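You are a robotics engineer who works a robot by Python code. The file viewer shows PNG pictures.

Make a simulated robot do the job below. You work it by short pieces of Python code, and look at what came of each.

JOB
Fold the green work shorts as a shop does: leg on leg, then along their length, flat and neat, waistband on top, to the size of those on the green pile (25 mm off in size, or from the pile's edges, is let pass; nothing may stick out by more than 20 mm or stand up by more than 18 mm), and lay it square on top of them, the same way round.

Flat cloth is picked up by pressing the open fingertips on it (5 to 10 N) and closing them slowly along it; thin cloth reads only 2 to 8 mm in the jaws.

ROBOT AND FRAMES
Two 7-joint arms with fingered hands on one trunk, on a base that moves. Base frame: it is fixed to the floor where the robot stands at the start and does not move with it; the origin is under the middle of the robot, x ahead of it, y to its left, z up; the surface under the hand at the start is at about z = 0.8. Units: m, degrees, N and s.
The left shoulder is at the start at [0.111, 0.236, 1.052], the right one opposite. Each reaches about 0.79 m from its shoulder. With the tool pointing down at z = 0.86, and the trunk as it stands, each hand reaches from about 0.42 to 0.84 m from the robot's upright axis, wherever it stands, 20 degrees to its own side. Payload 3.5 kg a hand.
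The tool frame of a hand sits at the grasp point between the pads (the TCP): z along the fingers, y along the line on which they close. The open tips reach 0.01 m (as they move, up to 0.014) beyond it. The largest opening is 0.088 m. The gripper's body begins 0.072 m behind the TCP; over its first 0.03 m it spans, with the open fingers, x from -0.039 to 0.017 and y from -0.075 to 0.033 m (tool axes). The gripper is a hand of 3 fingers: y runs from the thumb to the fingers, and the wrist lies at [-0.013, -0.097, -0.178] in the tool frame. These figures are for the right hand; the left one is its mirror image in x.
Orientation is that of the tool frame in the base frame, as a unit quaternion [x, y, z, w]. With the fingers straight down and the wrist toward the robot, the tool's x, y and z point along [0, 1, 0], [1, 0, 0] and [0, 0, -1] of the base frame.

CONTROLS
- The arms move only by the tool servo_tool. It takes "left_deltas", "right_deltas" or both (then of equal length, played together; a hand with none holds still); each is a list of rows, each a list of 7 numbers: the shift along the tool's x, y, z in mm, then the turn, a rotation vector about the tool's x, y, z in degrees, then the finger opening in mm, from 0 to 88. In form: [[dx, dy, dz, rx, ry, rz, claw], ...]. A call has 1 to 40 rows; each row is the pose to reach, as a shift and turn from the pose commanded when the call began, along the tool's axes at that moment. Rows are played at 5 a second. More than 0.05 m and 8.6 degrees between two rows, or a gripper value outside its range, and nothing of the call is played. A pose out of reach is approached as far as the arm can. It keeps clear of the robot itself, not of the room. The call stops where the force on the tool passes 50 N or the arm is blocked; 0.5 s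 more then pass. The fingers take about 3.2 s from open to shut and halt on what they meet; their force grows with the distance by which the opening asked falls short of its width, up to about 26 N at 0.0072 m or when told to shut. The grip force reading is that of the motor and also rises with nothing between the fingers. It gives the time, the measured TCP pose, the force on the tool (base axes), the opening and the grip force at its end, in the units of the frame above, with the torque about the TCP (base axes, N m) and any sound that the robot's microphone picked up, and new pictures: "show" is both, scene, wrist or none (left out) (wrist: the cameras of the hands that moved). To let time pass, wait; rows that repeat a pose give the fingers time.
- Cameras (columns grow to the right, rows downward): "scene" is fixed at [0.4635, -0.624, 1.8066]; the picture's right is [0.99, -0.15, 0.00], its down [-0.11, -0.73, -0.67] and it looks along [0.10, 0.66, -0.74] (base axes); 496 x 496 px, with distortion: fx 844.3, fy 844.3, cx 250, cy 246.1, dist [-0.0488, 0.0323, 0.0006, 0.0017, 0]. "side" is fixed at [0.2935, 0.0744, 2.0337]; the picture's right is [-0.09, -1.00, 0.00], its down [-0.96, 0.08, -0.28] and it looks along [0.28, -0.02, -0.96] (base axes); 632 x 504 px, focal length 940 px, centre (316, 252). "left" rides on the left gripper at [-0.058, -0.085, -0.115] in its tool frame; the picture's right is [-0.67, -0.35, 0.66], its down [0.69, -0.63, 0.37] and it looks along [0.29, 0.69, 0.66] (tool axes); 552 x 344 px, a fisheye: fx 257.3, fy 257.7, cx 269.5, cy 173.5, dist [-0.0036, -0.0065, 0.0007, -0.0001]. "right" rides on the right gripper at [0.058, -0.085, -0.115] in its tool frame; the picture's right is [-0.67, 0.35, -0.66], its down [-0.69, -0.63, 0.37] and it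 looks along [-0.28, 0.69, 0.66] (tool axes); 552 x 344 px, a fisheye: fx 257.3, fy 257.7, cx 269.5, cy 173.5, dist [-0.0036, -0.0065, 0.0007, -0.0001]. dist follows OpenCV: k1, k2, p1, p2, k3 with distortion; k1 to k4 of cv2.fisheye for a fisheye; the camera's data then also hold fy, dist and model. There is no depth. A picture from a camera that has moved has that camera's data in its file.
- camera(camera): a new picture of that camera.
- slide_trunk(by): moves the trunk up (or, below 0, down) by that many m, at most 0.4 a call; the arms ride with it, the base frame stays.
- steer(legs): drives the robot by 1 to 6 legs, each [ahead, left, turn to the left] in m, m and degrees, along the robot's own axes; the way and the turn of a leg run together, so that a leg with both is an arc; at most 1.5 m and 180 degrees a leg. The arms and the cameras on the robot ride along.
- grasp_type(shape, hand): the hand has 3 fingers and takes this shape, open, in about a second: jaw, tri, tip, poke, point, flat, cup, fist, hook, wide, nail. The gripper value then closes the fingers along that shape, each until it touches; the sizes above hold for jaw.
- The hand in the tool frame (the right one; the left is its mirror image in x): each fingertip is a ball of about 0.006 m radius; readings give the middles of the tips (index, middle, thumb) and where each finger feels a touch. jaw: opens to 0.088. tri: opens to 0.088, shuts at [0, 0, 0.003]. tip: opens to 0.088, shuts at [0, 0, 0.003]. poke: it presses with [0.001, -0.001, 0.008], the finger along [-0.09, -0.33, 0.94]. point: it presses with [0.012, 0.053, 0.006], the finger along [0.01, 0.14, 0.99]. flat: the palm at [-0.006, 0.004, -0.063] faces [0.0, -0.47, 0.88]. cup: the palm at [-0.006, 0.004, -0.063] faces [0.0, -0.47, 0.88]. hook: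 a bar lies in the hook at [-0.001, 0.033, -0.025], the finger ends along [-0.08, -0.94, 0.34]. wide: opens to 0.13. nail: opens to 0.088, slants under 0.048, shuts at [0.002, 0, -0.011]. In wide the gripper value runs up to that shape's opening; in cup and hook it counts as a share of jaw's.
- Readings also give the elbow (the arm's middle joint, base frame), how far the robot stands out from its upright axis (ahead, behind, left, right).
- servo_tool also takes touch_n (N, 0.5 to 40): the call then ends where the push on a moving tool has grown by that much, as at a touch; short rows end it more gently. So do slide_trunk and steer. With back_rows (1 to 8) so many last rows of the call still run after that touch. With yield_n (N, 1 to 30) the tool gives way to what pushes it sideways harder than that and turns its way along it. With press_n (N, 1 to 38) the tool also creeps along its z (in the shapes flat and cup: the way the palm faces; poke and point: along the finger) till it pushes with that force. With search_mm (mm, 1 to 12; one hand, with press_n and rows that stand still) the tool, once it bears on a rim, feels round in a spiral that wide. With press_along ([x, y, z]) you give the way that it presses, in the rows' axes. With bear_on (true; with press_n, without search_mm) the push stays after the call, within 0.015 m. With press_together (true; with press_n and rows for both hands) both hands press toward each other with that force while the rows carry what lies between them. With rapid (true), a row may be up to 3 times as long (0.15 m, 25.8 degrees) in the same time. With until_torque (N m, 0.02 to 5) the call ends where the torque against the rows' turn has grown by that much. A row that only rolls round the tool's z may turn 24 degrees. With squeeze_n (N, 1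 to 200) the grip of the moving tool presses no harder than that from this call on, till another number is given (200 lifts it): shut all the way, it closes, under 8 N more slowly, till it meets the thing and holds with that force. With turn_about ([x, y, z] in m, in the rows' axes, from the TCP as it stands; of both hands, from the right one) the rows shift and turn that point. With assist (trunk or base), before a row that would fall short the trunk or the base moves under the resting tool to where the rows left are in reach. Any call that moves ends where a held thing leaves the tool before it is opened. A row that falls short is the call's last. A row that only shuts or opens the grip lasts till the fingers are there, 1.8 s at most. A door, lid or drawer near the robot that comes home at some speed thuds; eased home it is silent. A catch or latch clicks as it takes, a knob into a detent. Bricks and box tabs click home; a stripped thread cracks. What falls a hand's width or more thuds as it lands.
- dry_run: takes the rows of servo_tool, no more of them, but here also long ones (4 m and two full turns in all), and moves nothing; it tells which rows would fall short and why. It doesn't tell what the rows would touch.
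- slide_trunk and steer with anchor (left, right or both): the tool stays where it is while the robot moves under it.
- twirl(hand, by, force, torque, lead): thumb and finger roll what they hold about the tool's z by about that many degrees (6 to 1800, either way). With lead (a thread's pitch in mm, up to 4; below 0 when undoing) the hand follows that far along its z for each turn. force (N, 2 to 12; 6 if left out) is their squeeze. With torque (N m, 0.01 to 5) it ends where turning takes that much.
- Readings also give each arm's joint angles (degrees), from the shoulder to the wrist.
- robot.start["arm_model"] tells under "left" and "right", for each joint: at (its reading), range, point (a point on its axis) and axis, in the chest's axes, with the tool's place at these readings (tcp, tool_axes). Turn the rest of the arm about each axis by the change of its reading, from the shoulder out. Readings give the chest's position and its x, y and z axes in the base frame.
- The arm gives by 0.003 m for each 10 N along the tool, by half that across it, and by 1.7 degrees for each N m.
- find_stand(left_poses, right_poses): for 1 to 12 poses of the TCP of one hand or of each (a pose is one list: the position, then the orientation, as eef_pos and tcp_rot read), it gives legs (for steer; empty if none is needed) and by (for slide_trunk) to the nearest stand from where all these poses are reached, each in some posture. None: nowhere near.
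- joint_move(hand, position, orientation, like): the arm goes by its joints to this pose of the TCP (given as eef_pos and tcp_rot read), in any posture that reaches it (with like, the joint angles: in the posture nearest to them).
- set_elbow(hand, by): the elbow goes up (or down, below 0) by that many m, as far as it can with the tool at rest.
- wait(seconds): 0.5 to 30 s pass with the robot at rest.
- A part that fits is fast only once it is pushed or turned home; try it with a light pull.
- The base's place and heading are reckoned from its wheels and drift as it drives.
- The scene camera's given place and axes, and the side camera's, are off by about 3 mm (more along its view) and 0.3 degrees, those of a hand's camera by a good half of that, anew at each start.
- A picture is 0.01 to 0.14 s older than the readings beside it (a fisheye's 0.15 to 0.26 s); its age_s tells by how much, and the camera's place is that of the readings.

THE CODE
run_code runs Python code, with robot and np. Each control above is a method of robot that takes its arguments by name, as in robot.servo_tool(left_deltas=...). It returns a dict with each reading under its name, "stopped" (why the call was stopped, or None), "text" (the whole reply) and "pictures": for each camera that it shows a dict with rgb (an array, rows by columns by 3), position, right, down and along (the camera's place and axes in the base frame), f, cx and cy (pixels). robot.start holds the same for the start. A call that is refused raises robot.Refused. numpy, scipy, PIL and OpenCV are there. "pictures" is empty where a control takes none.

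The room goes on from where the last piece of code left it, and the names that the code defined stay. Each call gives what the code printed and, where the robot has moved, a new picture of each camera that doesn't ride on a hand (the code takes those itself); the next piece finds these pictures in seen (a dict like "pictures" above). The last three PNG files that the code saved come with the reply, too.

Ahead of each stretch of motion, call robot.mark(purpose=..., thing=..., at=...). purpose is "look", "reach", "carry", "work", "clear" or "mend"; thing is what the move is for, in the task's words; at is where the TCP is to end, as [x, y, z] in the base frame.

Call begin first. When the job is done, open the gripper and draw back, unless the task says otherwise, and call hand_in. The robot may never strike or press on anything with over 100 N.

Request:
begin()

```text
The code runs in /workdir/runs/start0.
clock: 0.0
left_eef_pos: [0.4838, 0.2836, 1.0485]
left_tcp_rot: [0.707, 0.707, -0.002, -0.001]
left_wrist_force: [0.0, 0.0, 0.0]
left_wrist_torque: [0.0, 0.0, 0.0]
left_opening: 0.0878
left_grip_force: 0.0
left_shape: jaw
left_fingertips: [[-0.0053, 0.0494, 0.0022], [0.0091, 0.0507, 0.0031], [0.0004, -0.0492, 0.001]]
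left_joint angles: [80.1, 93.0, -29.2, 123.3, 120.8, -107.6, 87.8]
left_elbow: [0.223, 0.508, 1.119]
right_eef_pos: [0.4672, -0.1563, 1.1033]
right_tcp_rot: [0.708, 0.706, -0.001, -0.001]
right_wrist_force: [0.0, 0.0, 0.0]
right_wrist_torque: [0.0, 0.0, 0.0]
right_opening: 0.0875
right_grip_force: 0.1
right_shape: jaw
right_fingertips: [[0.0048, 0.049, 0.0017], [-0.0091, 0.0505, 0.0037], [0.0006, -0.0495, 0.0006]]
right_joint angles: [126.7, 77.3, -66.9, 120.9, -124.7, 113.1, -143.8]
right_elbow: [0.287, -0.435, 1.207]
trunk travel left (down, up): [-0.136, 0.319]
robot x, y, heading: [0.0014, -0.0002, 0.0]
stands out: [0.55, 0.24, 0.57, 0.5]
chest position: [0.0535, 0.0005, 1.0511]
chest axes: [[0.9636, -0.0001, -0.2673], [0.0, 1.0, -0.0005], [0.2673, 0.0004, 0.9636]]
at 0 s; pictures: scene, side
```

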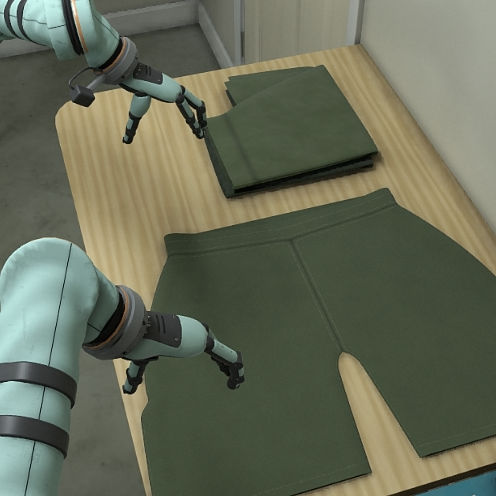

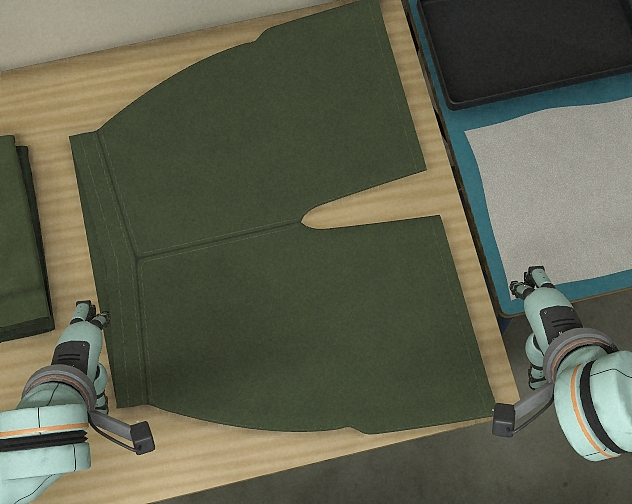

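```python
import numpy as np, cv2
from PIL import Image
print(robot.start.keys())
for k,p in robot.start['pictures'].items():
    print(k,{a:(b if a!='rgb' else b.shape) for a,b in p.items()})
print(robot.start['arm_model'])
print(robot.start['text'])
S0=robot.start['pictures']
for k in S0:
    Image.fromarray(S0[k]['rgb']).resize((S0[k]['rgb'].shape[1]*2,S0[k]['rgb'].shape[0]*2),Image.LANCZOS).save(k+'0.png')
```

```text
dict_keys(['stopped', 'text', 'clock', 'left_eef_pos', 'left_tcp_rot', 'left_wrist_force', 'left_wrist_torque', 'left_opening', 'left_grip_force', 'left_shape', 'left_fingertips', 'left_joint angles', 'left_elbow', 'right_eef_pos', 'right_tcp_rot', 'right_wrist_force', 'right_wrist_torque', 'right_opening', 'right_grip_force', 'right_shape', 'right_fingertips', 'right_joint angles', 'right_elbow', 'trunk travel left (down, up)', 'robot x, y, heading', 'stands out', 'chest position', 'chest axes', 'pictures', 'arm_model'])
scene {'position': array([ 0.4635, -0.624 ,  1.8066]), 'right': array([ 0.9885, -0.1514,  0.    ]), 'down': array([-0.1121, -0.7318, -0.6723]), 'along': array([ 0.1018,  0.6645, -0.7403]), 'f': 844.3, 'cx': 250.0, 'cy': 246.1, 'fy': 844.3, 'dist': array([-0.0488,  0.0323,  0.0006,  0.0017,  0.    ]), 'model': 'radial', 'age_s': 0.113, 'rgb': (496, 496, 3)}
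right {'position': array([ 0.3827, -0.0982,  1.2184]), 'right': array([ 0.3476, -0.6707,  0.6552]), 'down': array([-0.6316, -0.684 , -0.365 ]), 'along': array([ 0.6931, -0.2869, -0.6614]), 'f': 257.3, 'cx': 269.5, 'cy': 173.5, 'fy': 257.7, 'dist': array([-0.0036, -0.0065,  0.0007, -0.0001]), 'model': 'fisheye', 'age_s': 0.205, 'rgb': (344, 552, 3)}
left {'position': array([0.3995, 0.2272, 1.1647]), 'right': array([-0.3504, -0.6711, -0.6534]), 'down': array([-0.6297,  0.6853, -0.366 ]), 'along': array([ 0.6934,  0.2832, -0.6626]), 'f': 257.3, 'cx': 269.5, 'cy': 173.5, 'fy': 257.7, 'dist': array([-0.0036, -0.0065,  0.0007, -0.0001]), 'model': 'fisheye', 'age_s': 0.238, 'rgb': (344, 552, 3)}
side {'position': array([0.2935, 0.0744, 2.0337]), 'right': array([-0.0851, -0.9964,  0.    ]), 'down': array([-0.9553,  0.0816, -0.284 ]), 'along': array([ 0.283 , -0.0242, -0.9588]), 'f': 940.5, 'cx': 316.0, 'cy': 252.0, 'age_s': 0.125, 'rgb': (504, 632, 3)}
{'left': {'at': [80.12, 93.04, -29.17, 123.26, 120.77, -107.57, 87.81], 'range': [[-66.0, 170.0], [-23.0, 147.0], [-147.0, 147.0], [2.0, 144.0], [-164.0, 164.0], [-164.0, 164.0], [-172.0, 172.0]], 'point': [[0.0359, 0.1725, 0.0005], [0.0554, 0.235, 0.0164], [0.0771, 0.3198, 0.0388], [0.1454, 0.5078, 0.1115], [0.1957, 0.4515, 0.1708], [0.2698, 0.2955, 0.26], [0.3134, 0.2955, 0.2265]], 'axis': [[0.0012, -0.9552, -0.2959], [0.1681, -0.2915, 0.9417], [-0.2398, -0.9387, -0.2478], [0.7529, -0.0187, -0.6578], [-0.381, 0.8027, -0.4589], [-0.9234, -0.0338, -0.3824], [-0.7936, 0.0007, 0.6084]], 'slides': [False, False, False, False, False, False, False], 'tcp': [0.4107, 0.2827, 0.1146], 'tool_axes': [[-0.0001, 1.0, -0.0013], [0.9635, 0.0005, 0.2677], [0.2677, -0.0012, -0.9635]]}, 'right': {'at': [126.74, 77.32, -66.89, 120.93, -124.69, 113.08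, -143.8], 'range': [[-66.0, 170.0], [-23.0, 147.0], [-147.0, 147.0], [2.0, 144.0], [-164.0, 164.0], [-164.0, 164.0], [-172.0, 172.0]], 'point': [[0.0359, -0.1735, 0.0004], [0.0518, -0.2315, 0.0308], [0.0877, -0.2984, 0.0798], [0.183, -0.4351, 0.212], [0.2117, -0.356, 0.258], [0.239, -0.17, 0.3077], [0.2827, -0.1701, 0.2743]], 'axis': [[-0.001, -0.9555, 0.2951], [0.601, -0.2364, -0.7635], [0.3972, -0.7406, 0.542], [-0.825, -0.0295, 0.5644], [0.1406, 0.9565, 0.2555], [0.0872, 0.6996, -0.7093], [0.7942, -0.0002, -0.6077]], 'slides': [False, False, False, False, False, False, False], 'tcp': [0.3801, -0.1573, 0.1624], 'tool_axes': [[0.0012, 1.0, 0.0013], [0.9633, -0.0015, 0.2685], [0.2685, 0.0009, -0.9633]]}}
clock: 0.0
left_eef_pos: [0.4838, 0.2836, 1.0485]
left_tcp_rot: [0.707, 0.707, -0.002, -0.001]
left_wrist_force: [0.0, 0.0, 0.0]
left_wrist_torque: [0.0, 0.0, 0.0]
left_opening: 0.0878
left_grip_force: 0.0
left_shape: jaw
left_fingertips: [[-0.0053, 0.0494, 0.0022], [0.0091, 0.0507, 0.0031], [0.0004, -0.0492, 0.001]]
left_joint angles: [80.1, 93.0, -29.2, 123.3, 120.8, -107.6, 87.8]
left_elbow: [0.223, 0.508, 1.119]
right_eef_pos: [0.4672, -0.1563, 1.1033]
right_tcp_rot: [0.708, 0.706, -0.001, -0.001]
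right_wrist_force: [0.0, 0.0, 0.0]
right_wrist_torque: [0.0, 0.0, 0.0]
right_opening: 0.0875
right_grip_force: 0.1
right_shape: jaw
right_fingertips: [[0.0048, 0.049, 0.0017], [-0.0091, 0.0505, 0.0037], [0.0006, -0.0495, 0.0006]]
right_joint angles: [126.7, 77.3, -66.9, 120.9, -124.7, 113.1, -143.8]
right_elbow: [0.287, -0.435, 1.207]
trunk travel left (down, up): [-0.136, 0.319]
robot x, y, heading: [0.0014, -0.0002, 0.0]
stands out: [0.55, 0.24, 0.57, 0.5]
chest position: [0.0535, 0.0005, 1.0511]
chest axes: [[0.9636, -0.0001, -0.2673], [0.0, 1.0, -0.0005], [0.2673, 0.0004, 0.9636]]
at 0 s; pictures: right0.png, left0.png, side0.png
```

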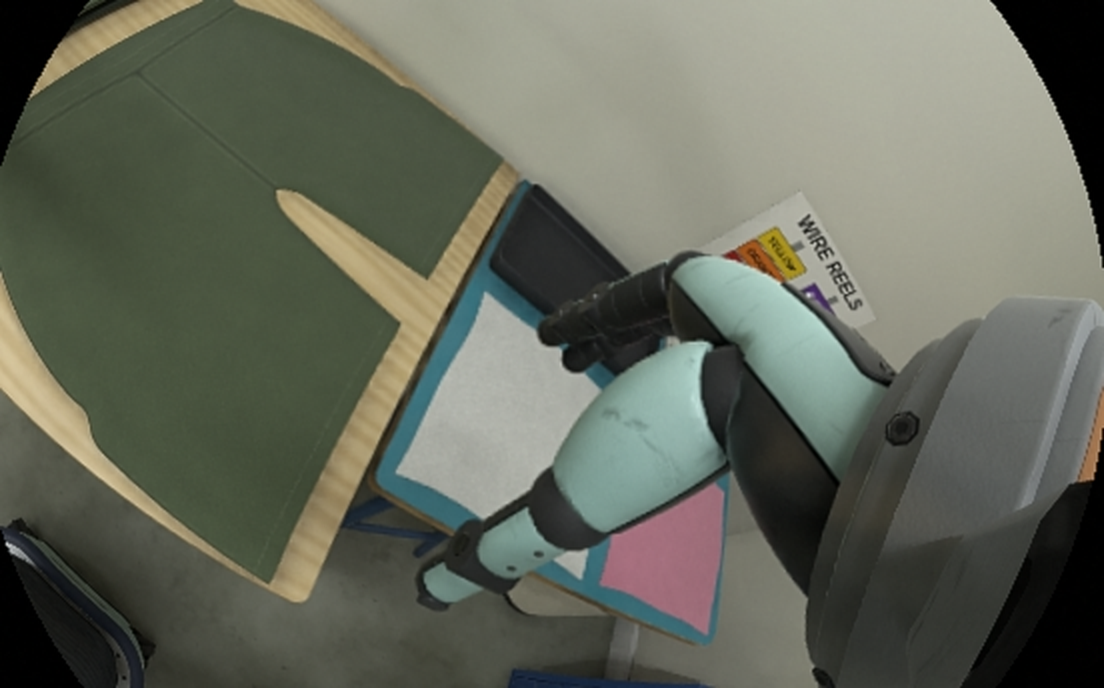

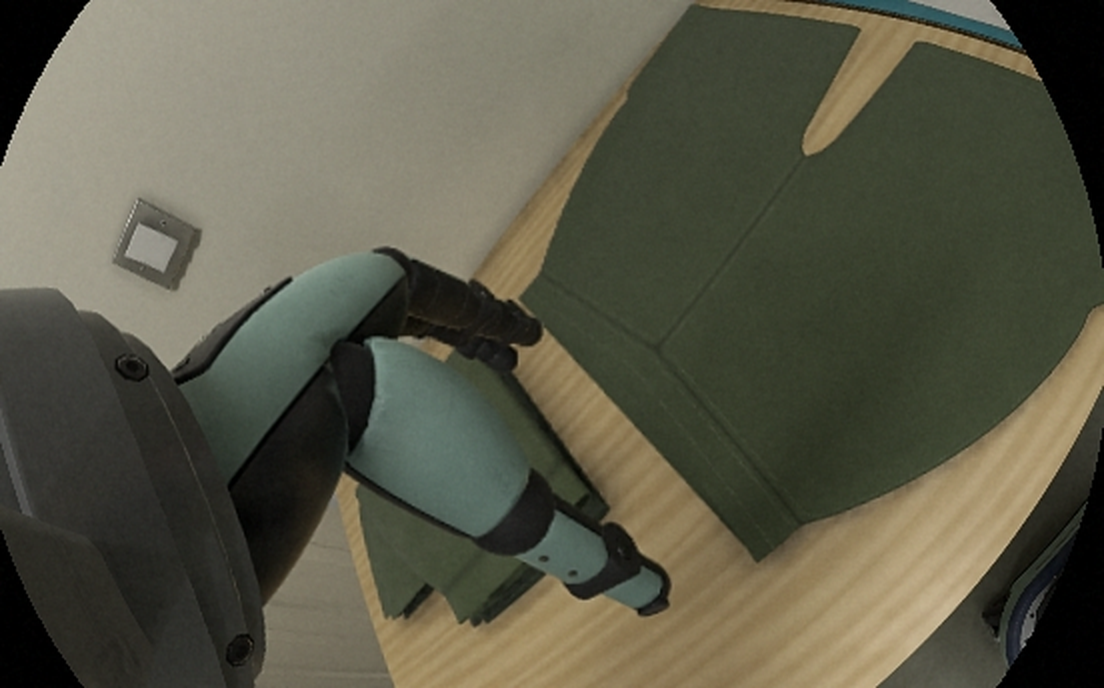

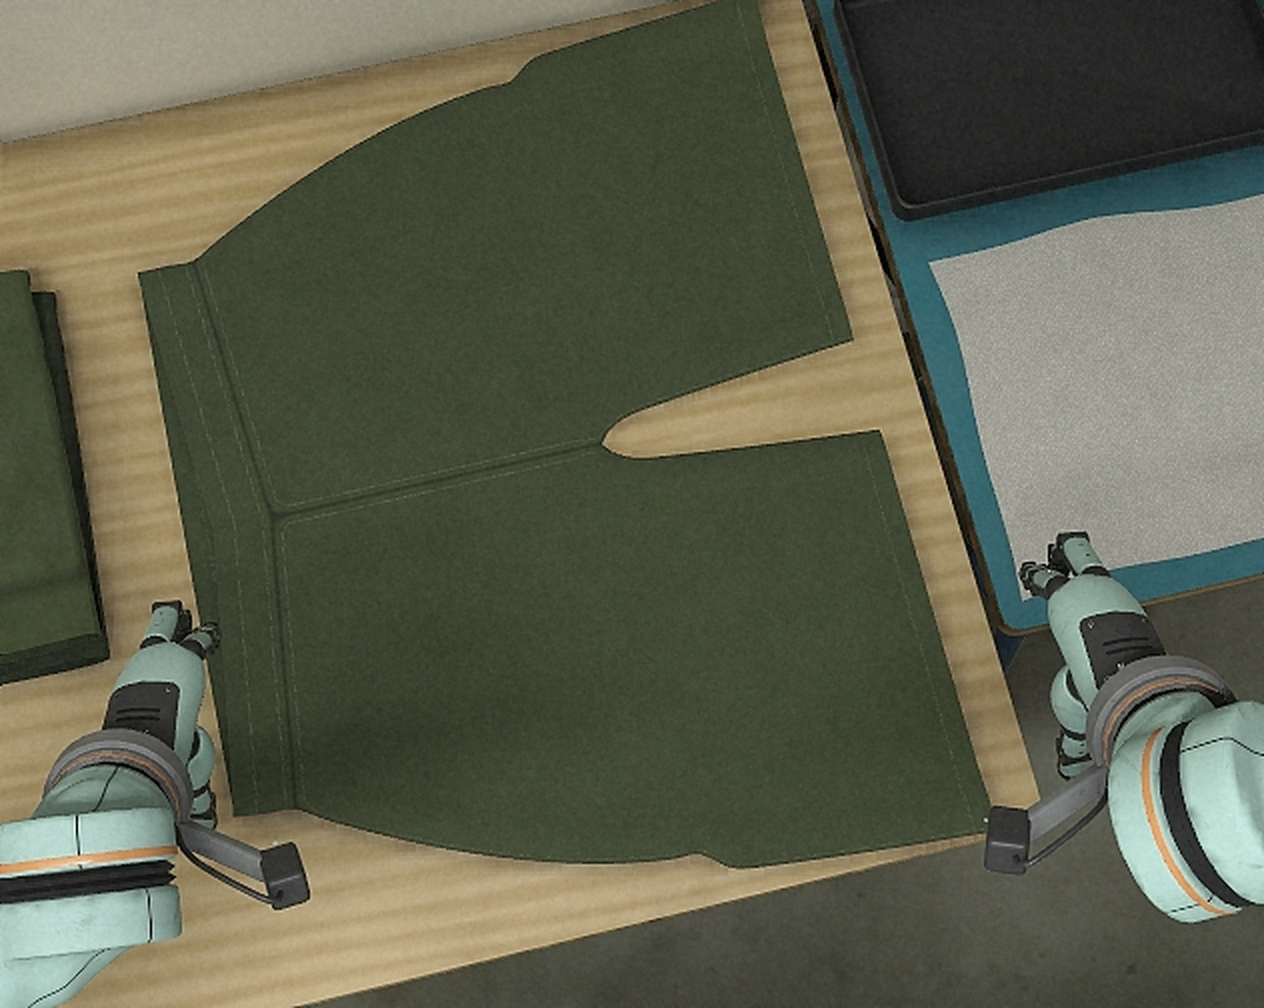

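```python
from scipy.spatial.transform import Rotation as Rot
from PIL import ImageDraw
def proj(p,P):
    P=np.asarray(P,float); sh=P.shape[:-1]; P=P.reshape(-1,3)
    d=P-p['position']
    X=d@p['right'];Y=d@p['down'];Z=d@p['along']
    m=p.get('model'); fy=p.get('fy',p['f'])
    if m=='fisheye':
        r=np.hypot(X,Y); th=np.arctan2(r,Z); k=p['dist']
        td=th*(1+k[0]*th**2+k[1]*th**4+k[2]*th**6+k[3]*th**8)
        x=X/np.maximum(r,1e-9)*td;y=Y/np.maximum(r,1e-9)*td
    else:
        x=X/Z;y=Y/Z
        if m=='radial':
            k1,k2,p1,p2,k3=p['dist'];r2=x*x+y*y
            g=1+k1*r2+k2*r2**2+k3*r2**3
            x,y=x*g+2*p1*x*y+p2*(r2+2*x*x), y*g+p1*(r2+2*y*y)+2*p2*x*y
    return np.stack([p['f']*x+p['cx'],fy*y+p['cy']],-1).reshape(sh+(2,))
def ray(p,uv):
    uv=np.asarray(uv,float).reshape(-1,1,2)
    K=np.array([[p['f'],0,p['cx']],[0,p.get('fy',p['f']),p['cy']],[0,0,1]])
    m=p.get('model')
    if m=='fisheye': n=cv2.fisheye.undistortPoints(uv,K,np.array(p['dist'],float))
    elif m=='radial': n=cv2.undistortPoints(uv,K,np.array(p['dist'],float))
    else: n=cv2.undistortPoints(uv,K,None)
    n=n.reshape(-1,2)
    d=n[:,:1]*p['right']+n[:,1:]*p['down']+p['along']
    return d/np.linalg.norm(d,axis=1,keepdims=True)
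def unp(p,uv,z):
    d=ray(p,uv); t=(z-p['position'][2])/d[:,2]
    return p['position']+d*t[:,None]
def tri(obs):
    A=np.zeros((3,3));b=np.zeros(3);R=[]
    for p,uv in obs:
        d=ray(p,uv)[0];M=np.eye(3)-np.outer(d,d);A+=M;b+=M@p['position'];R.append((M,p['position']))
    x=np.linalg.solve(A,b)
    return x,[round(float(np.linalg.norm(M@(x-o))),4) for M,o in R]
def top(p,z,xr=(0.25,1.1),yr=(-0.3,0.8),res=0.001,grid=True,gain=1.3):
    xs=np.arange(xr[1],xr[0],-res);ys=np.arange(yr[1],yr[0],-res)
    X,Y=np.meshgrid(xs,ys,indexing='ij')
    uv=proj(p,np.stack([X,Y,np.full_like(X,z)],-1)).astype(np.float32)
    im=cv2.remap(p['rgb'],uv[...,0],uv[...,1],cv2.INTER_CUBIC)
    im=np.clip(im.astype(float)*gain,0,255).astype(np.uint8)
    I=Image.fromarray(im)
    if grid:
        D=ImageDraw.Draw(I,'RGBA')
        for x in np.arange(np.ceil(xr[0]*10)/10,xr[1],0.1):
            r=(xr[1]-x)/res;D.line([(0,r),(I.width,r)],fill=(255,255,255,60));D.text((2,r),f'x{x:.1f}',fill=(255,255,0))
        for y in np.arange(np.ceil(yr[0]*10)/10,yr[1],0.1):
            c=(yr[1]-y)/res;D.line([(c,0),(c,I.height)],fill=(255,255,255,60));D.text((c,2),f'y{y:.1f}',fill=(255,255,0))
    return I
sc,sd=S0['scene'],S0['side']
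for n,a,b in [('crotch',(343,351),(301,221)),('wb near',(165,235),(117,407.5)),('wb far',(387,188),(69,136.5)),('hem near in',(371,472),(440,215)),('hem far in',(421,457),(426,170)),('seam',(292,239),(138,258))]:
    print(n,tri([(sc,a),(sd,b)]))
top(sc,0.8).save('a.png');top(sd,0.8).save('b.png')
Image.fromarray(np.clip(sc['rgb'][40:220,180:400]*1.6,0,255).astype(np.uint8)).resize((220*5,180*5),Image.LANCZOS).save('c.png')
```

```text
crotch (array([0.70544374, 0.06001798, 0.79465181]), [0.0002, 0.0002])
wb near (array([0.46829079, 0.31865495, 0.80635858]), [0.0002, 0.0002])
wb far (array([0.85647025, 0.37786492, 0.8000974 ]), [0.0012, 0.0012])
hem near in (array([ 0.69832899, -0.13328032,  0.79414566]), [0.0002, 0.0002])
hem far in (array([ 0.76836524, -0.12197165,  0.79264831]), [0.0013, 0.0013])
seam (array([0.67144799, 0.2867918 , 0.79723108]), [0.0008, 0.0008])
at 0 s; pictures: a.png, b.png, c.png
```

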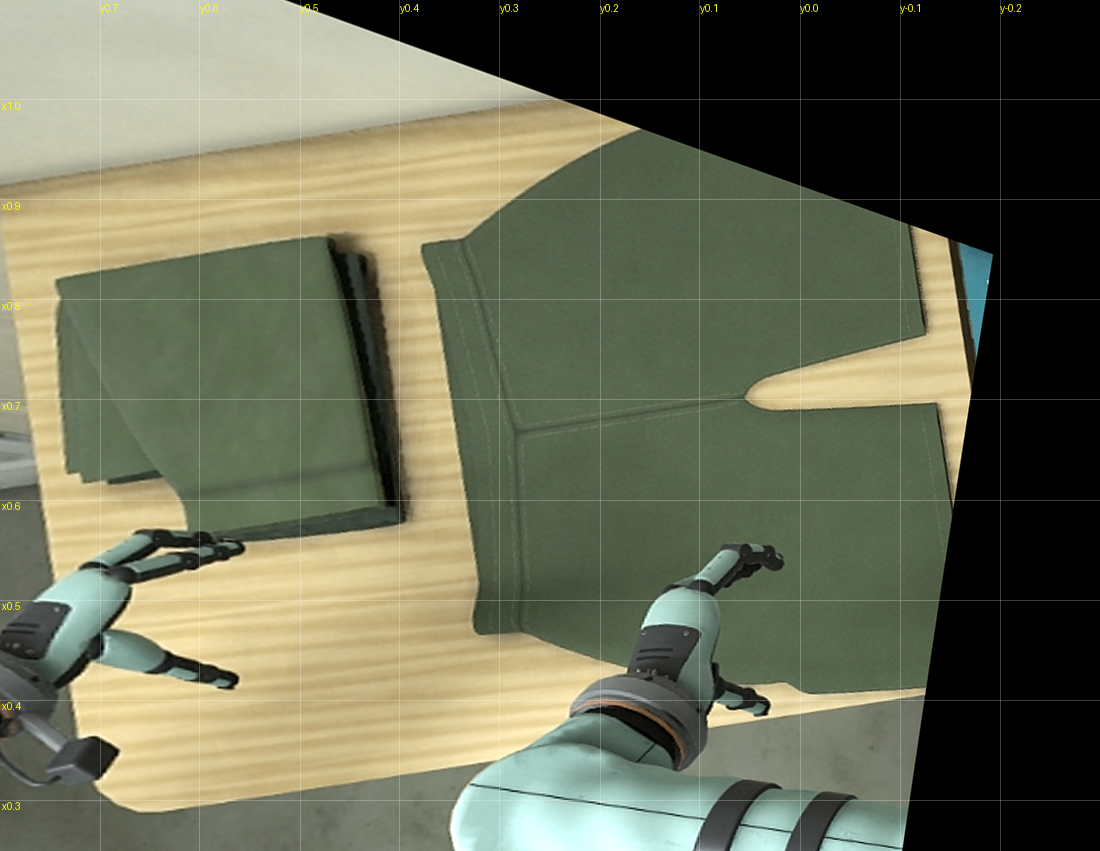

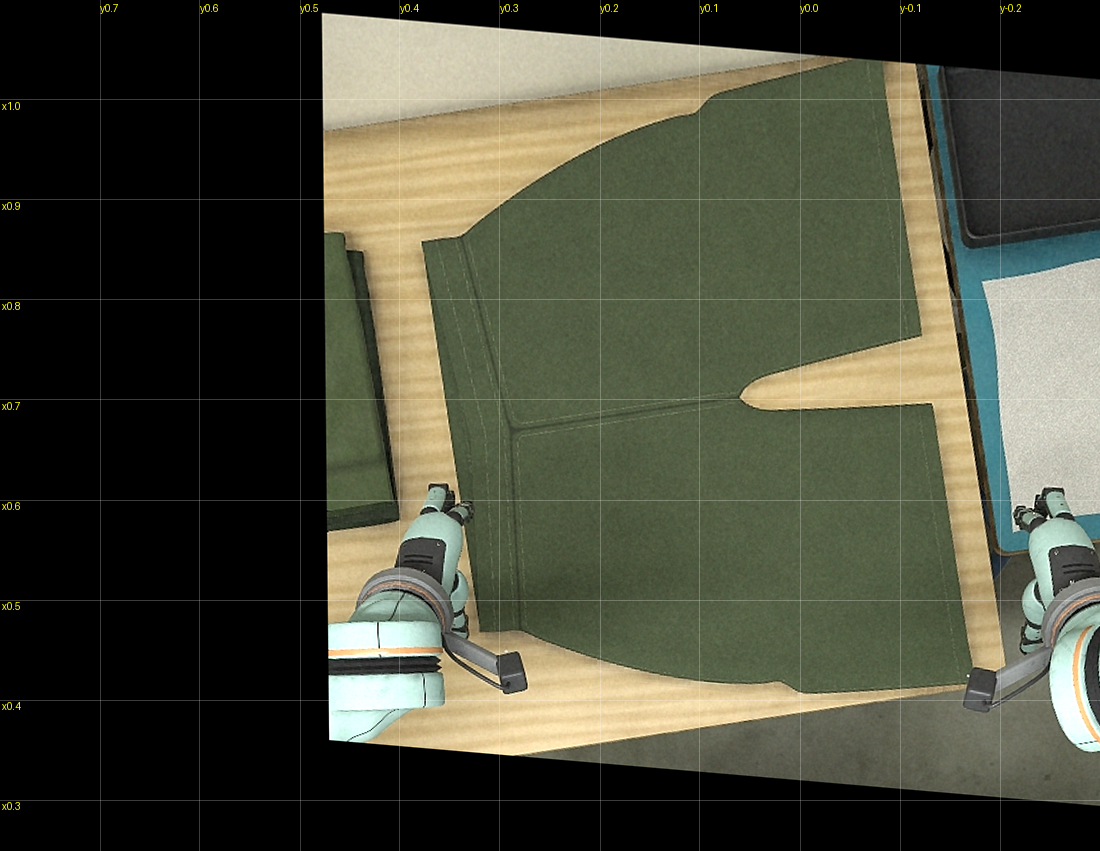

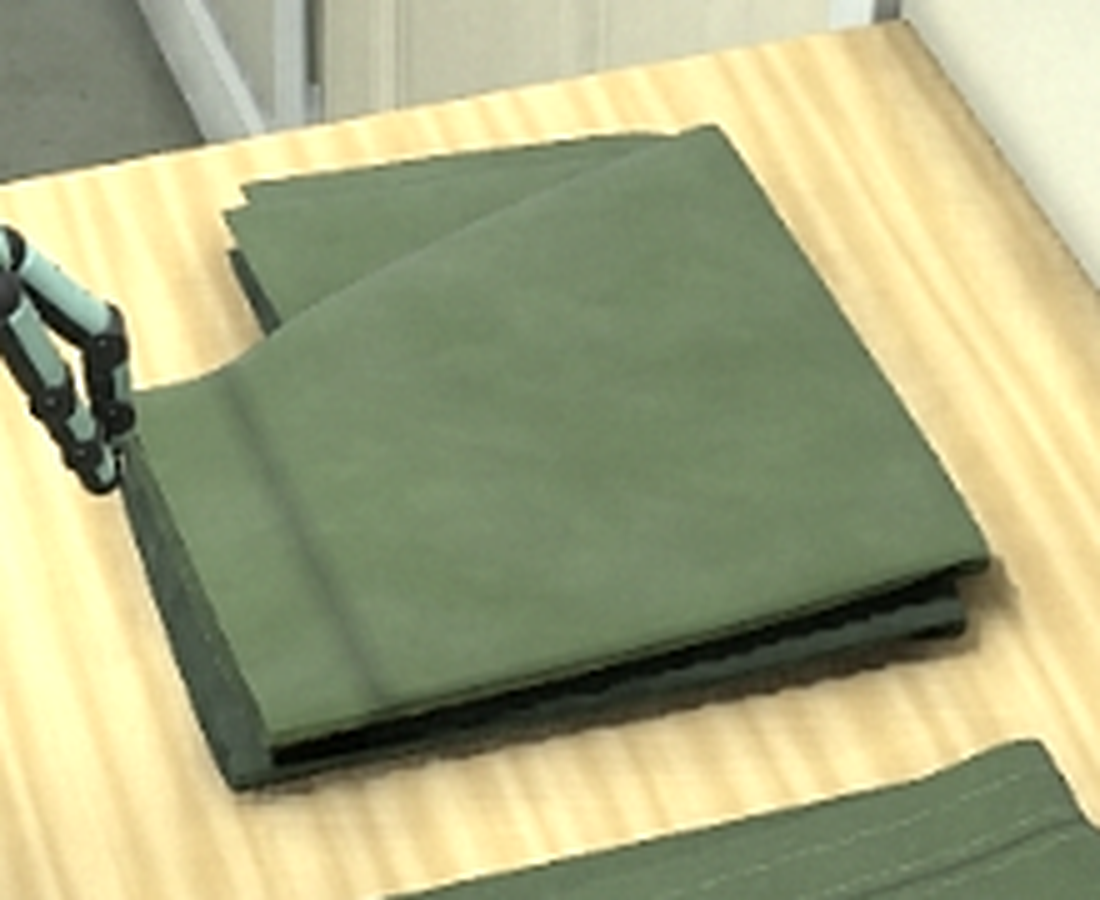

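```python
def crop(p,x0,y0,x1,y1,s,name,gain=1.6,gamma=1.0):
    im=p['rgb'][y0:y1,x0:x1].astype(float)/255
    im=np.clip((im**gamma)*gain,0,1)*255
    I=Image.fromarray(im.astype(np.uint8)).resize(((x1-x0)*s,(y1-y0)*s),Image.BICUBIC)
    D=ImageDraw.Draw(I)
    st=10 if s>=6 else 20
    for x in range((x0//st+1)*st,x1,st):
        D.line([((x-x0+.5)*s,0),((x-x0+.5)*s,6)],fill=(255,0,0));D.text(((x-x0+.5)*s+2,6),str(x),fill=(255,0,0))
    for y in range((y0//st+1)*st,y1,st):
        D.line([(0,(y-y0+.5)*s),(6,(y-y0+.5)*s)],fill=(255,0,0));D.text((8,(y-y0+.5)*s-5),str(y),fill=(255,0,0))
    I.save(name)
crop(sd,0,110,180,420,4,'a.png',gain=2.2)
crop(S0['left'],160,120,420,330,5,'b.png',gain=2.0)
crop(sc,150,150,420,280,5,'c.png',gain=1.8)
```

```text
at 0 s; pictures: a.png, b.png, c.png
```

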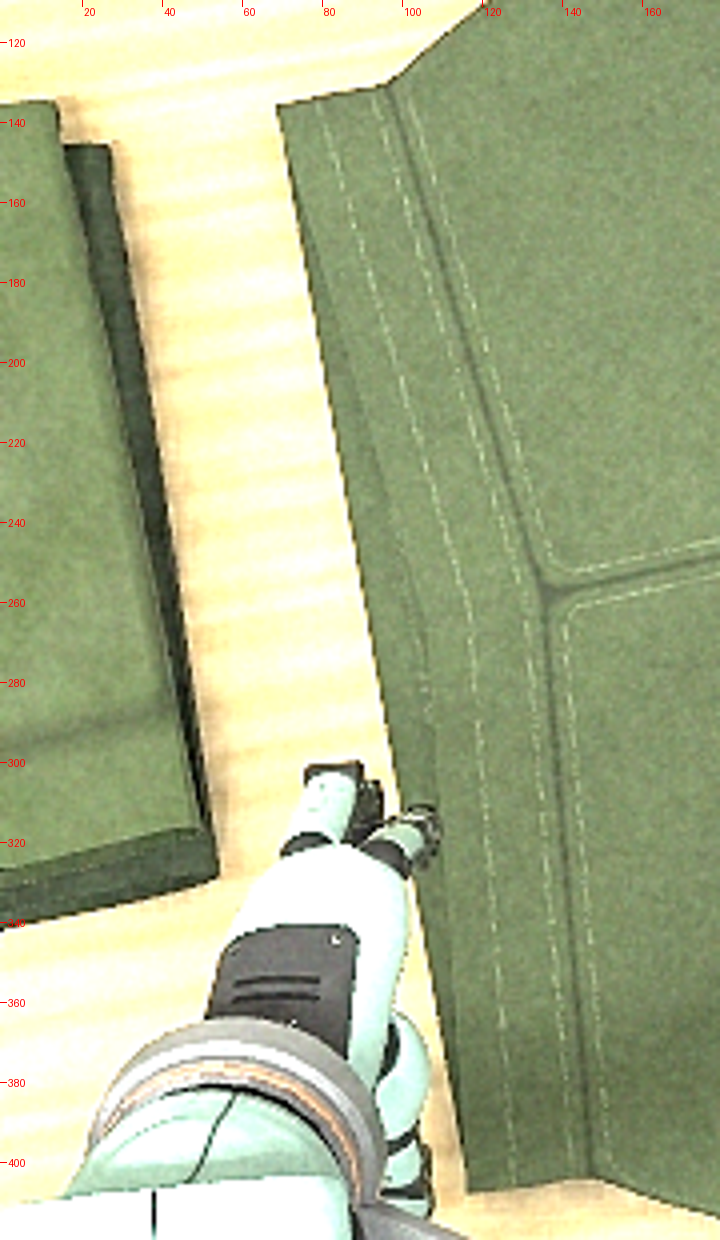

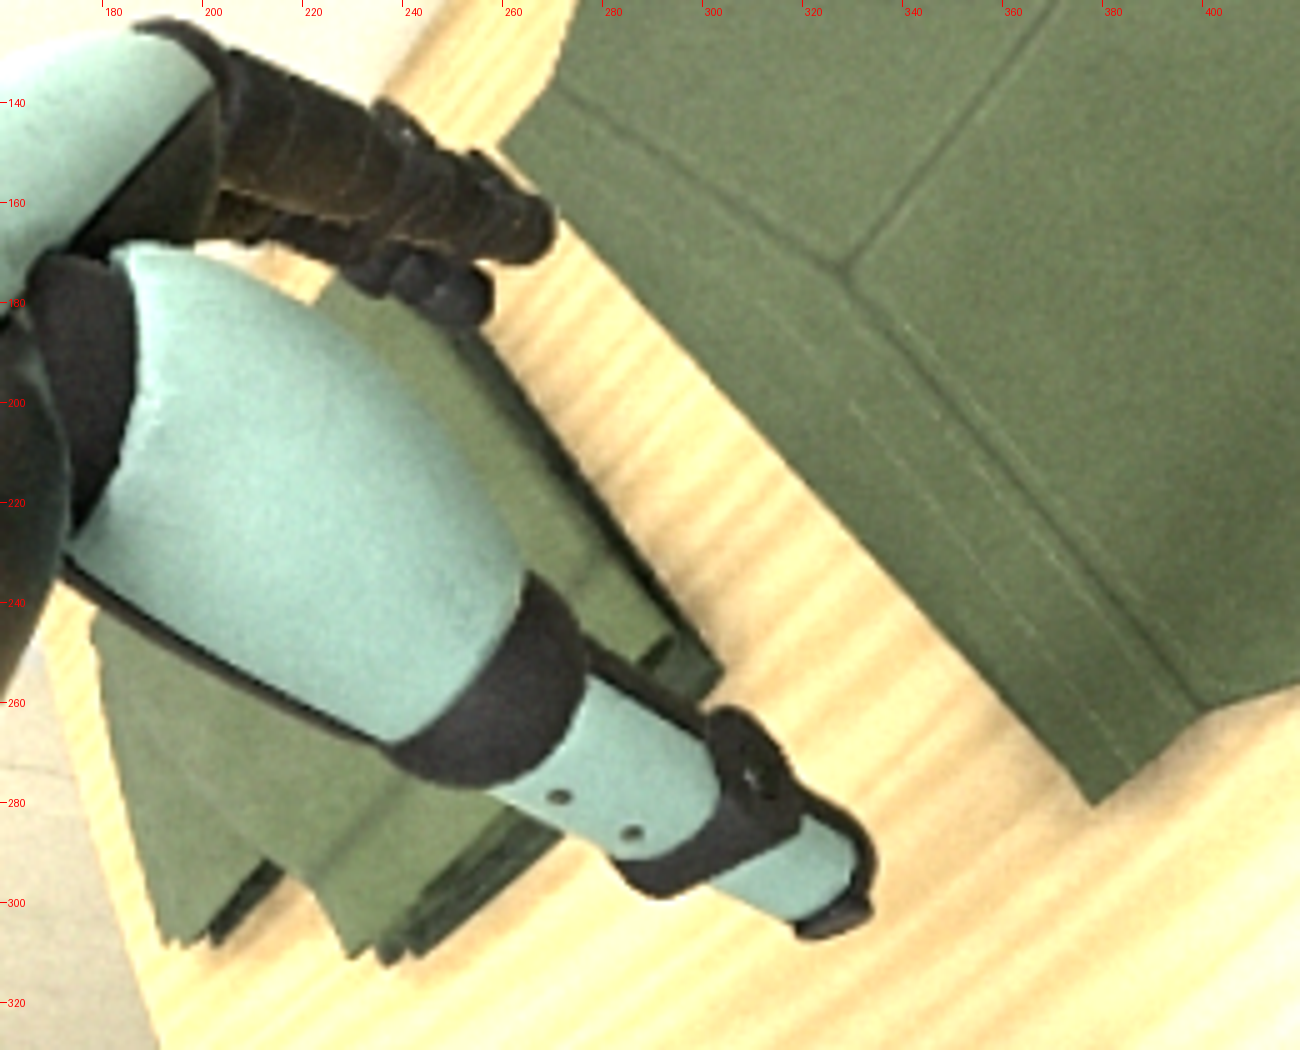

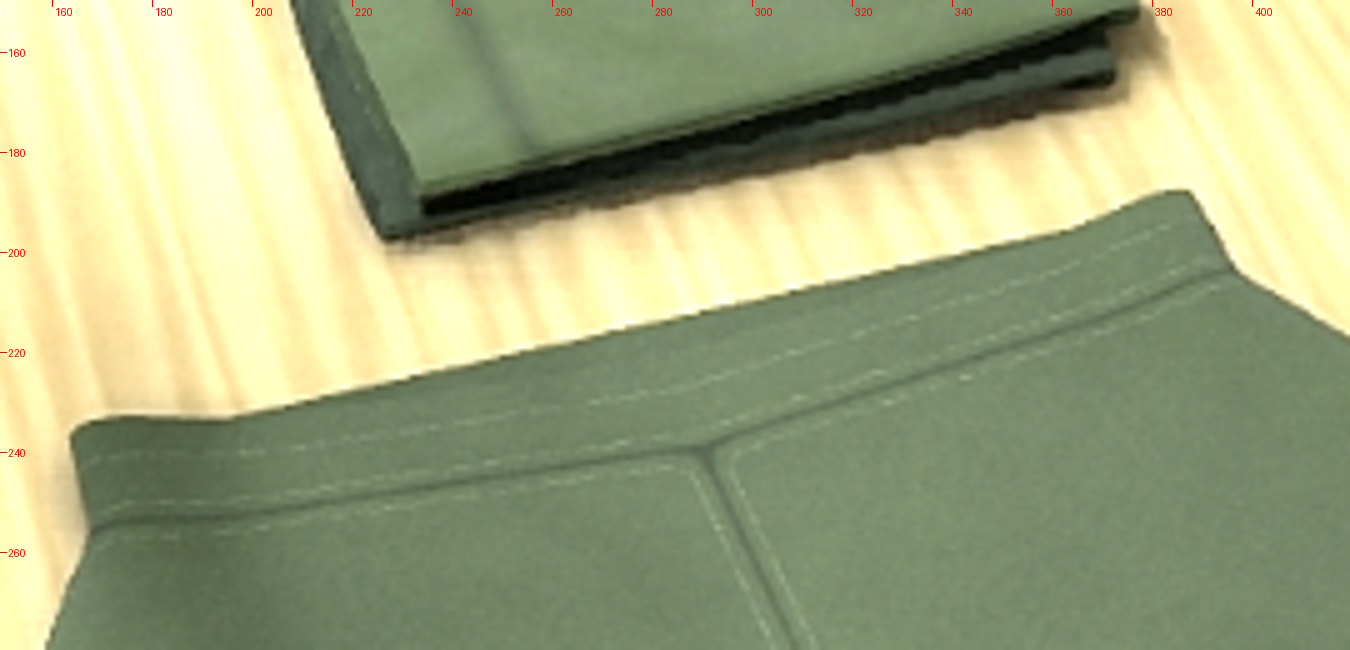

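```python
lf=S0['left'];rt=S0['right']
TH=np.radians(8.7)
U=np.array([np.cos(TH),np.sin(TH),0]);V=np.array([-np.sin(TH),np.cos(TH),0]);Z=np.array([0,0,1.])
def T(P): 
    P=np.asarray(P,float);return np.stack([P@U,P@V,P@Z],-1)
def B(q):
    q=np.asarray(q,float);return q[...,:1]*U+q[...,1:2]*V+q[...,2:3]*Z
np.set_printoptions(precision=4,suppress=True,linewidth=160)
for n,o in [('pile top near-right',[(sc,(233.5,186.5)),(sd,(49,316))]),('far-right',[(sc,(377,151.5)),(sd,(13,134.5))]),
   ('low near-right',[(sc,(226,197)),(sd,(54,328.5)),(lf,(304.3,253.5))]),('low far-right',[(sc,(372,163)),(sd,(27,145.5))]),
   ('hem corner',[(sc,(228.5,77)),(lf,(192,308))]),('hem corner2',[(sc,(224.5,82)),(lf,(196,309))]),('far-left',[(sc,(323,65.5)),(lf,(178,243))]),('wb left',[(sc,(204,118.5)),(lf,(229,311))]),
   ('crotch',[(sc,(343,351)),(sd,(301,221)),(lf,(403,77)),(rt,(139,96))])]:
    x,e=tri(o);print(n,T(x),e)
def topT(p,z,ur=(0.33,1.08),vr=(-0.35,0.75),res=0.001,gain=1.3,g=0.05,pts=None,poly=None):
    us=np.arange(ur[1],ur[0],-res);vs=np.arange(vr[1],vr[0],-res)
    X,Y=np.meshgrid(us,vs,indexing='ij')
    uv=proj(p,B(np.stack([X,Y,np.full_like(X,z)],-1))).astype(np.float32)
    im=cv2.remap(p['rgb'],uv[...,0],uv[...,1],cv2.INTER_CUBIC)
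    im=np.clip(im.astype(float)*gain,0,255).astype(np.uint8)
    I=Image.fromarray(im);D=ImageDraw.Draw(I,'RGBA')
    if g:
        for x in np.arange(np.ceil(ur[0]/g)*g,ur[1],g):
            r=(ur[1]-x)/res;D.line([(0,r),(I.width,r)],fill=(255,255,255,45));D.text((2,r),f'u{x:.2f}',fill=(255,0,0))
        for y in np.arange(np.ceil(vr[0]/g)*g,vr[1],g):
            c=(vr[1]-y)/res;D.line([(c,0),(c,I.height)],fill=(255,255,255,45));D.text((c,2),f'{y:.2f}',fill=(255,0,0))
    f=lambda q:((vr[1]-q[1])/res,(ur[1]-q[0])/res)
    for q in (pts if pts is not None else []):
        c,r=f(q);D.ellipse([c-3,r-3,c+3,r+3],outline=(255,0,255))
    for pl in (poly or []):
        D.line([f(q) for q in pl],fill=(255,0,255,200))
    return I
topT(sd,0.795).save('a.png');topT(sc,0.815,ur=(0.55,1.0),vr=(0.22,0.72),res=0.0005).save('b.png');topT(lf,0.815,ur=(0.55,1.0),vr=(0.22,0.72),res=0.0005,gain=1.8).save('c.png')
for n,uv in [('wb near',(117,407.5)),('wb far',(69,136.5)),('crotch',(301,221)),('seam',(138,258)),('hem near in',(440,215)),('hem far in',(426,170)),('hem near out',(495,416)),('notch near',(351,426)),('notch near2',(367,433)),('notch far',(256,41)),('notch far2',(267,29))]:
    print(n,T(unp(sd,uv,0.795))[0])
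print('hem far out',T(unp(rt,(252,80),0.795)),T(unp(lf,(346,3),0.795)),'near',T(unp(rt,(135,292),0.795)))
```

```text
pile top near-right [0.6475 0.3082 0.818 ] [0.001, 0.001]
far-right [0.9142 0.3159 0.8206] [0.002, 0.002]
low near-right [0.6347 0.3066 0.8002] [0.0027, 0.0019, 0.0025]
low far-right [0.8996 0.302  0.809 ] [0.0014, 0.0014]
hem corner [0.7223 0.5964 0.8272] [0.0022, 0.0022]
hem corner2 [0.71   0.5813 0.8289] [0.0022, 0.0022]
far-left [0.9039 0.5641 0.8352] [0.0006, 0.0006]
wb left [0.6443 0.4861 0.8301] [0.0024, 0.0024]
crotch [ 0.7053 -0.0505  0.8007] [0.0012, 0.0036, 0.0011, 0.0028]
wb near [0.5128 0.2461 0.795 ]
wb far [0.9077 0.2449 0.795 ]
crotch [ 0.7065 -0.0474  0.795 ]
seam [0.707  0.1822 0.795 ]
hem near in [ 0.6697 -0.2372  0.795 ]
hem far in [ 0.7388 -0.2362  0.795 ]
hem near out [ 0.386  -0.2319  0.795 ]
notch near [ 0.4176 -0.0459  0.795 ]
notch near2 [ 0.404  -0.0639  0.795 ]
notch far [ 0.9935 -0.0473  0.795 ]
notch far2 [ 1.009  -0.0674  0.795 ]
hem far out [[ 1.0339 -0.2416  0.795 ]] [[ 1.0333 -0.2499  0.795 ]] near [[ 0.3918 -0.2409  0.795 ]]
at 0 s; pictures: a.png, b.png, c.png
```

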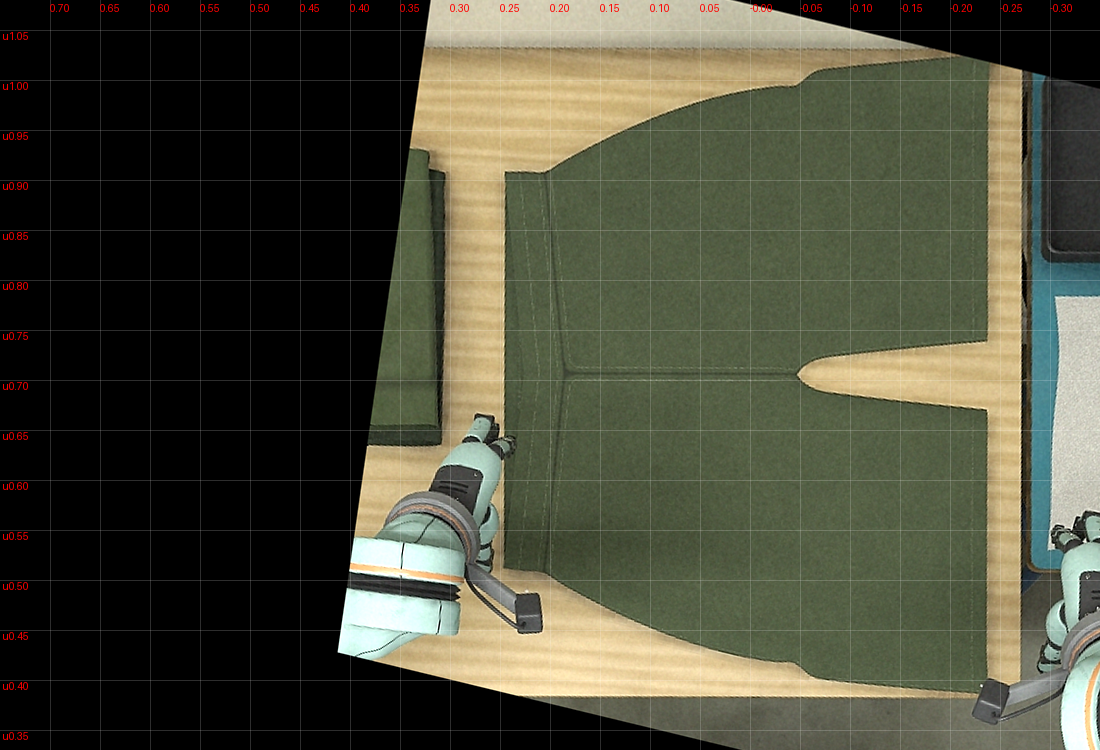

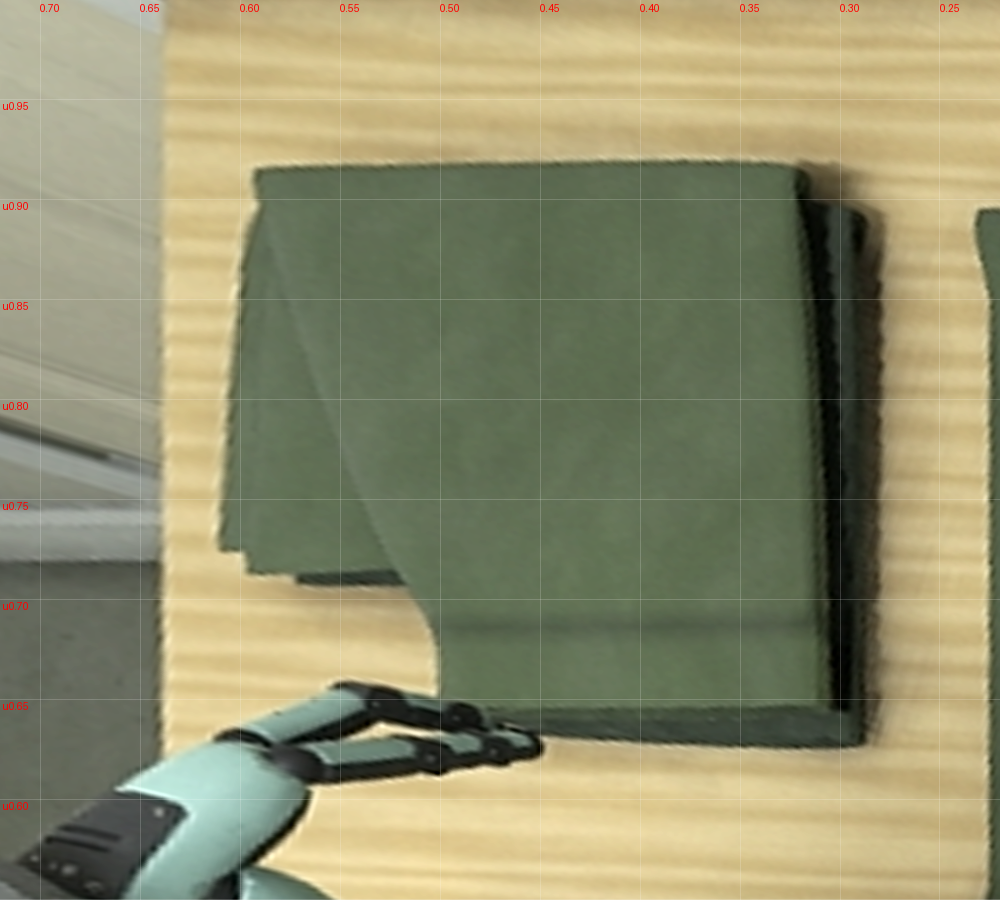

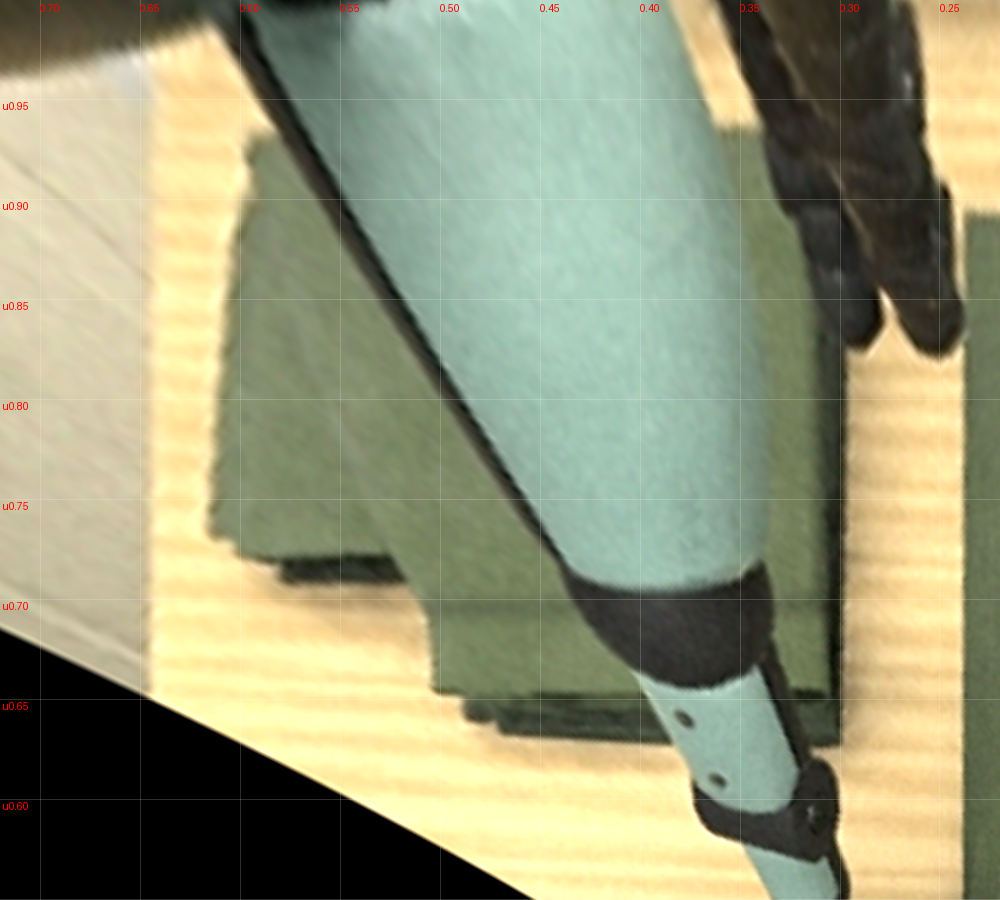

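```python
def ori(yaw=0,pitch=0,roll=0):
    # yaw: heading of tool y from table u (deg); pitch>0: fingers (tool z) swing toward tool y; roll about tool y
    R0=Rot.from_matrix(np.array([[0,1,0],[1,0,0],[0,0,-1.]]).T)
    return Rot.from_euler('z',np.degrees(TH)+yaw,degrees=True)*R0*Rot.from_euler('x',-pitch,degrees=True)*Rot.from_euler('y',roll,degrees=True)
def pose(q,R): return list(map(float,B(q)))+list(map(float,R.as_quat()))
def fs(L,Rr):
    kw={}
    if L: kw['left_poses']=L
    if Rr: kw['right_poses']=Rr
    r=robot.find_stand(**kw);print(r['text'])
    return r
print('first fold all');fs([pose((0.545,0.222,0.80),ori()),pose((0.71,0.222,0.96),ori()),pose((0.845,0.222,0.81),ori())],[pose((0.425,-0.2,0.80),ori()),pose((0.71,-0.2,1.07),ori()),pose((0.965,-0.2,0.81),ori())])
print('grasp');fs([pose((0.545,0.222,0.80),ori())],[pose((0.425,-0.2,0.80),ori())])
print('release');fs([pose((0.845,0.222,0.81),ori())],[pose((0.965,-0.2,0.81),ori())])
print('second');fs([pose((0.97,-0.03,0.80),ori(-90))],[pose((0.742,-0.03,0.80),ori(-90))])
print('lay');fs([pose((0.90,0.57,0.84),ori())],[pose((0.90,0.34,0.84),ori())])
for z in (0.1,0.2,0.3): print(z,T(unp(rt,[(10,261),(40,290),(70,320),(72,340)],z)))
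crop(rt,0,220,280,344,4,'a.png',gain=2.5)
crop(lf,440,200,552,344,6,'b.png',gain=2.5)
```

```text
first fold all
legs: [[0.225, 0.225, 0.0], [0.0, 0.0, 30.0]]
by: 0.0
grasp
legs: []
by: 0.0
release
legs: [[0.3, 0.075, 0.0], [0.0, 0.0, 15.0]]
by: 0.0
second
legs: None
by: None
lay
legs: [[0.225, 0.375, 0.0], [0.0, 0.0, 15.0]]
by: 0.0
0.1 [[ 0.2444  0.1354  0.1   ]
 [ 0.2273 -0.0285  0.1   ]
 [ 0.1901 -0.1853  0.1   ]
 [ 0.1162 -0.2217  0.1   ]]
0.2 [[ 0.255   0.1095  0.2   ]
 [ 0.2394 -0.0398  0.2   ]
 [ 0.2056 -0.1826  0.2   ]
 [ 0.1383 -0.2158  0.2   ]]
0.3 [[ 0.2657  0.0835  0.3   ]
 [ 0.2516 -0.0511  0.3   ]
 [ 0.2211 -0.1799  0.3   ]
 [ 0.1604 -0.2098  0.3   ]]
at 0 s; pictures: scene, side, a.png, b.png
```

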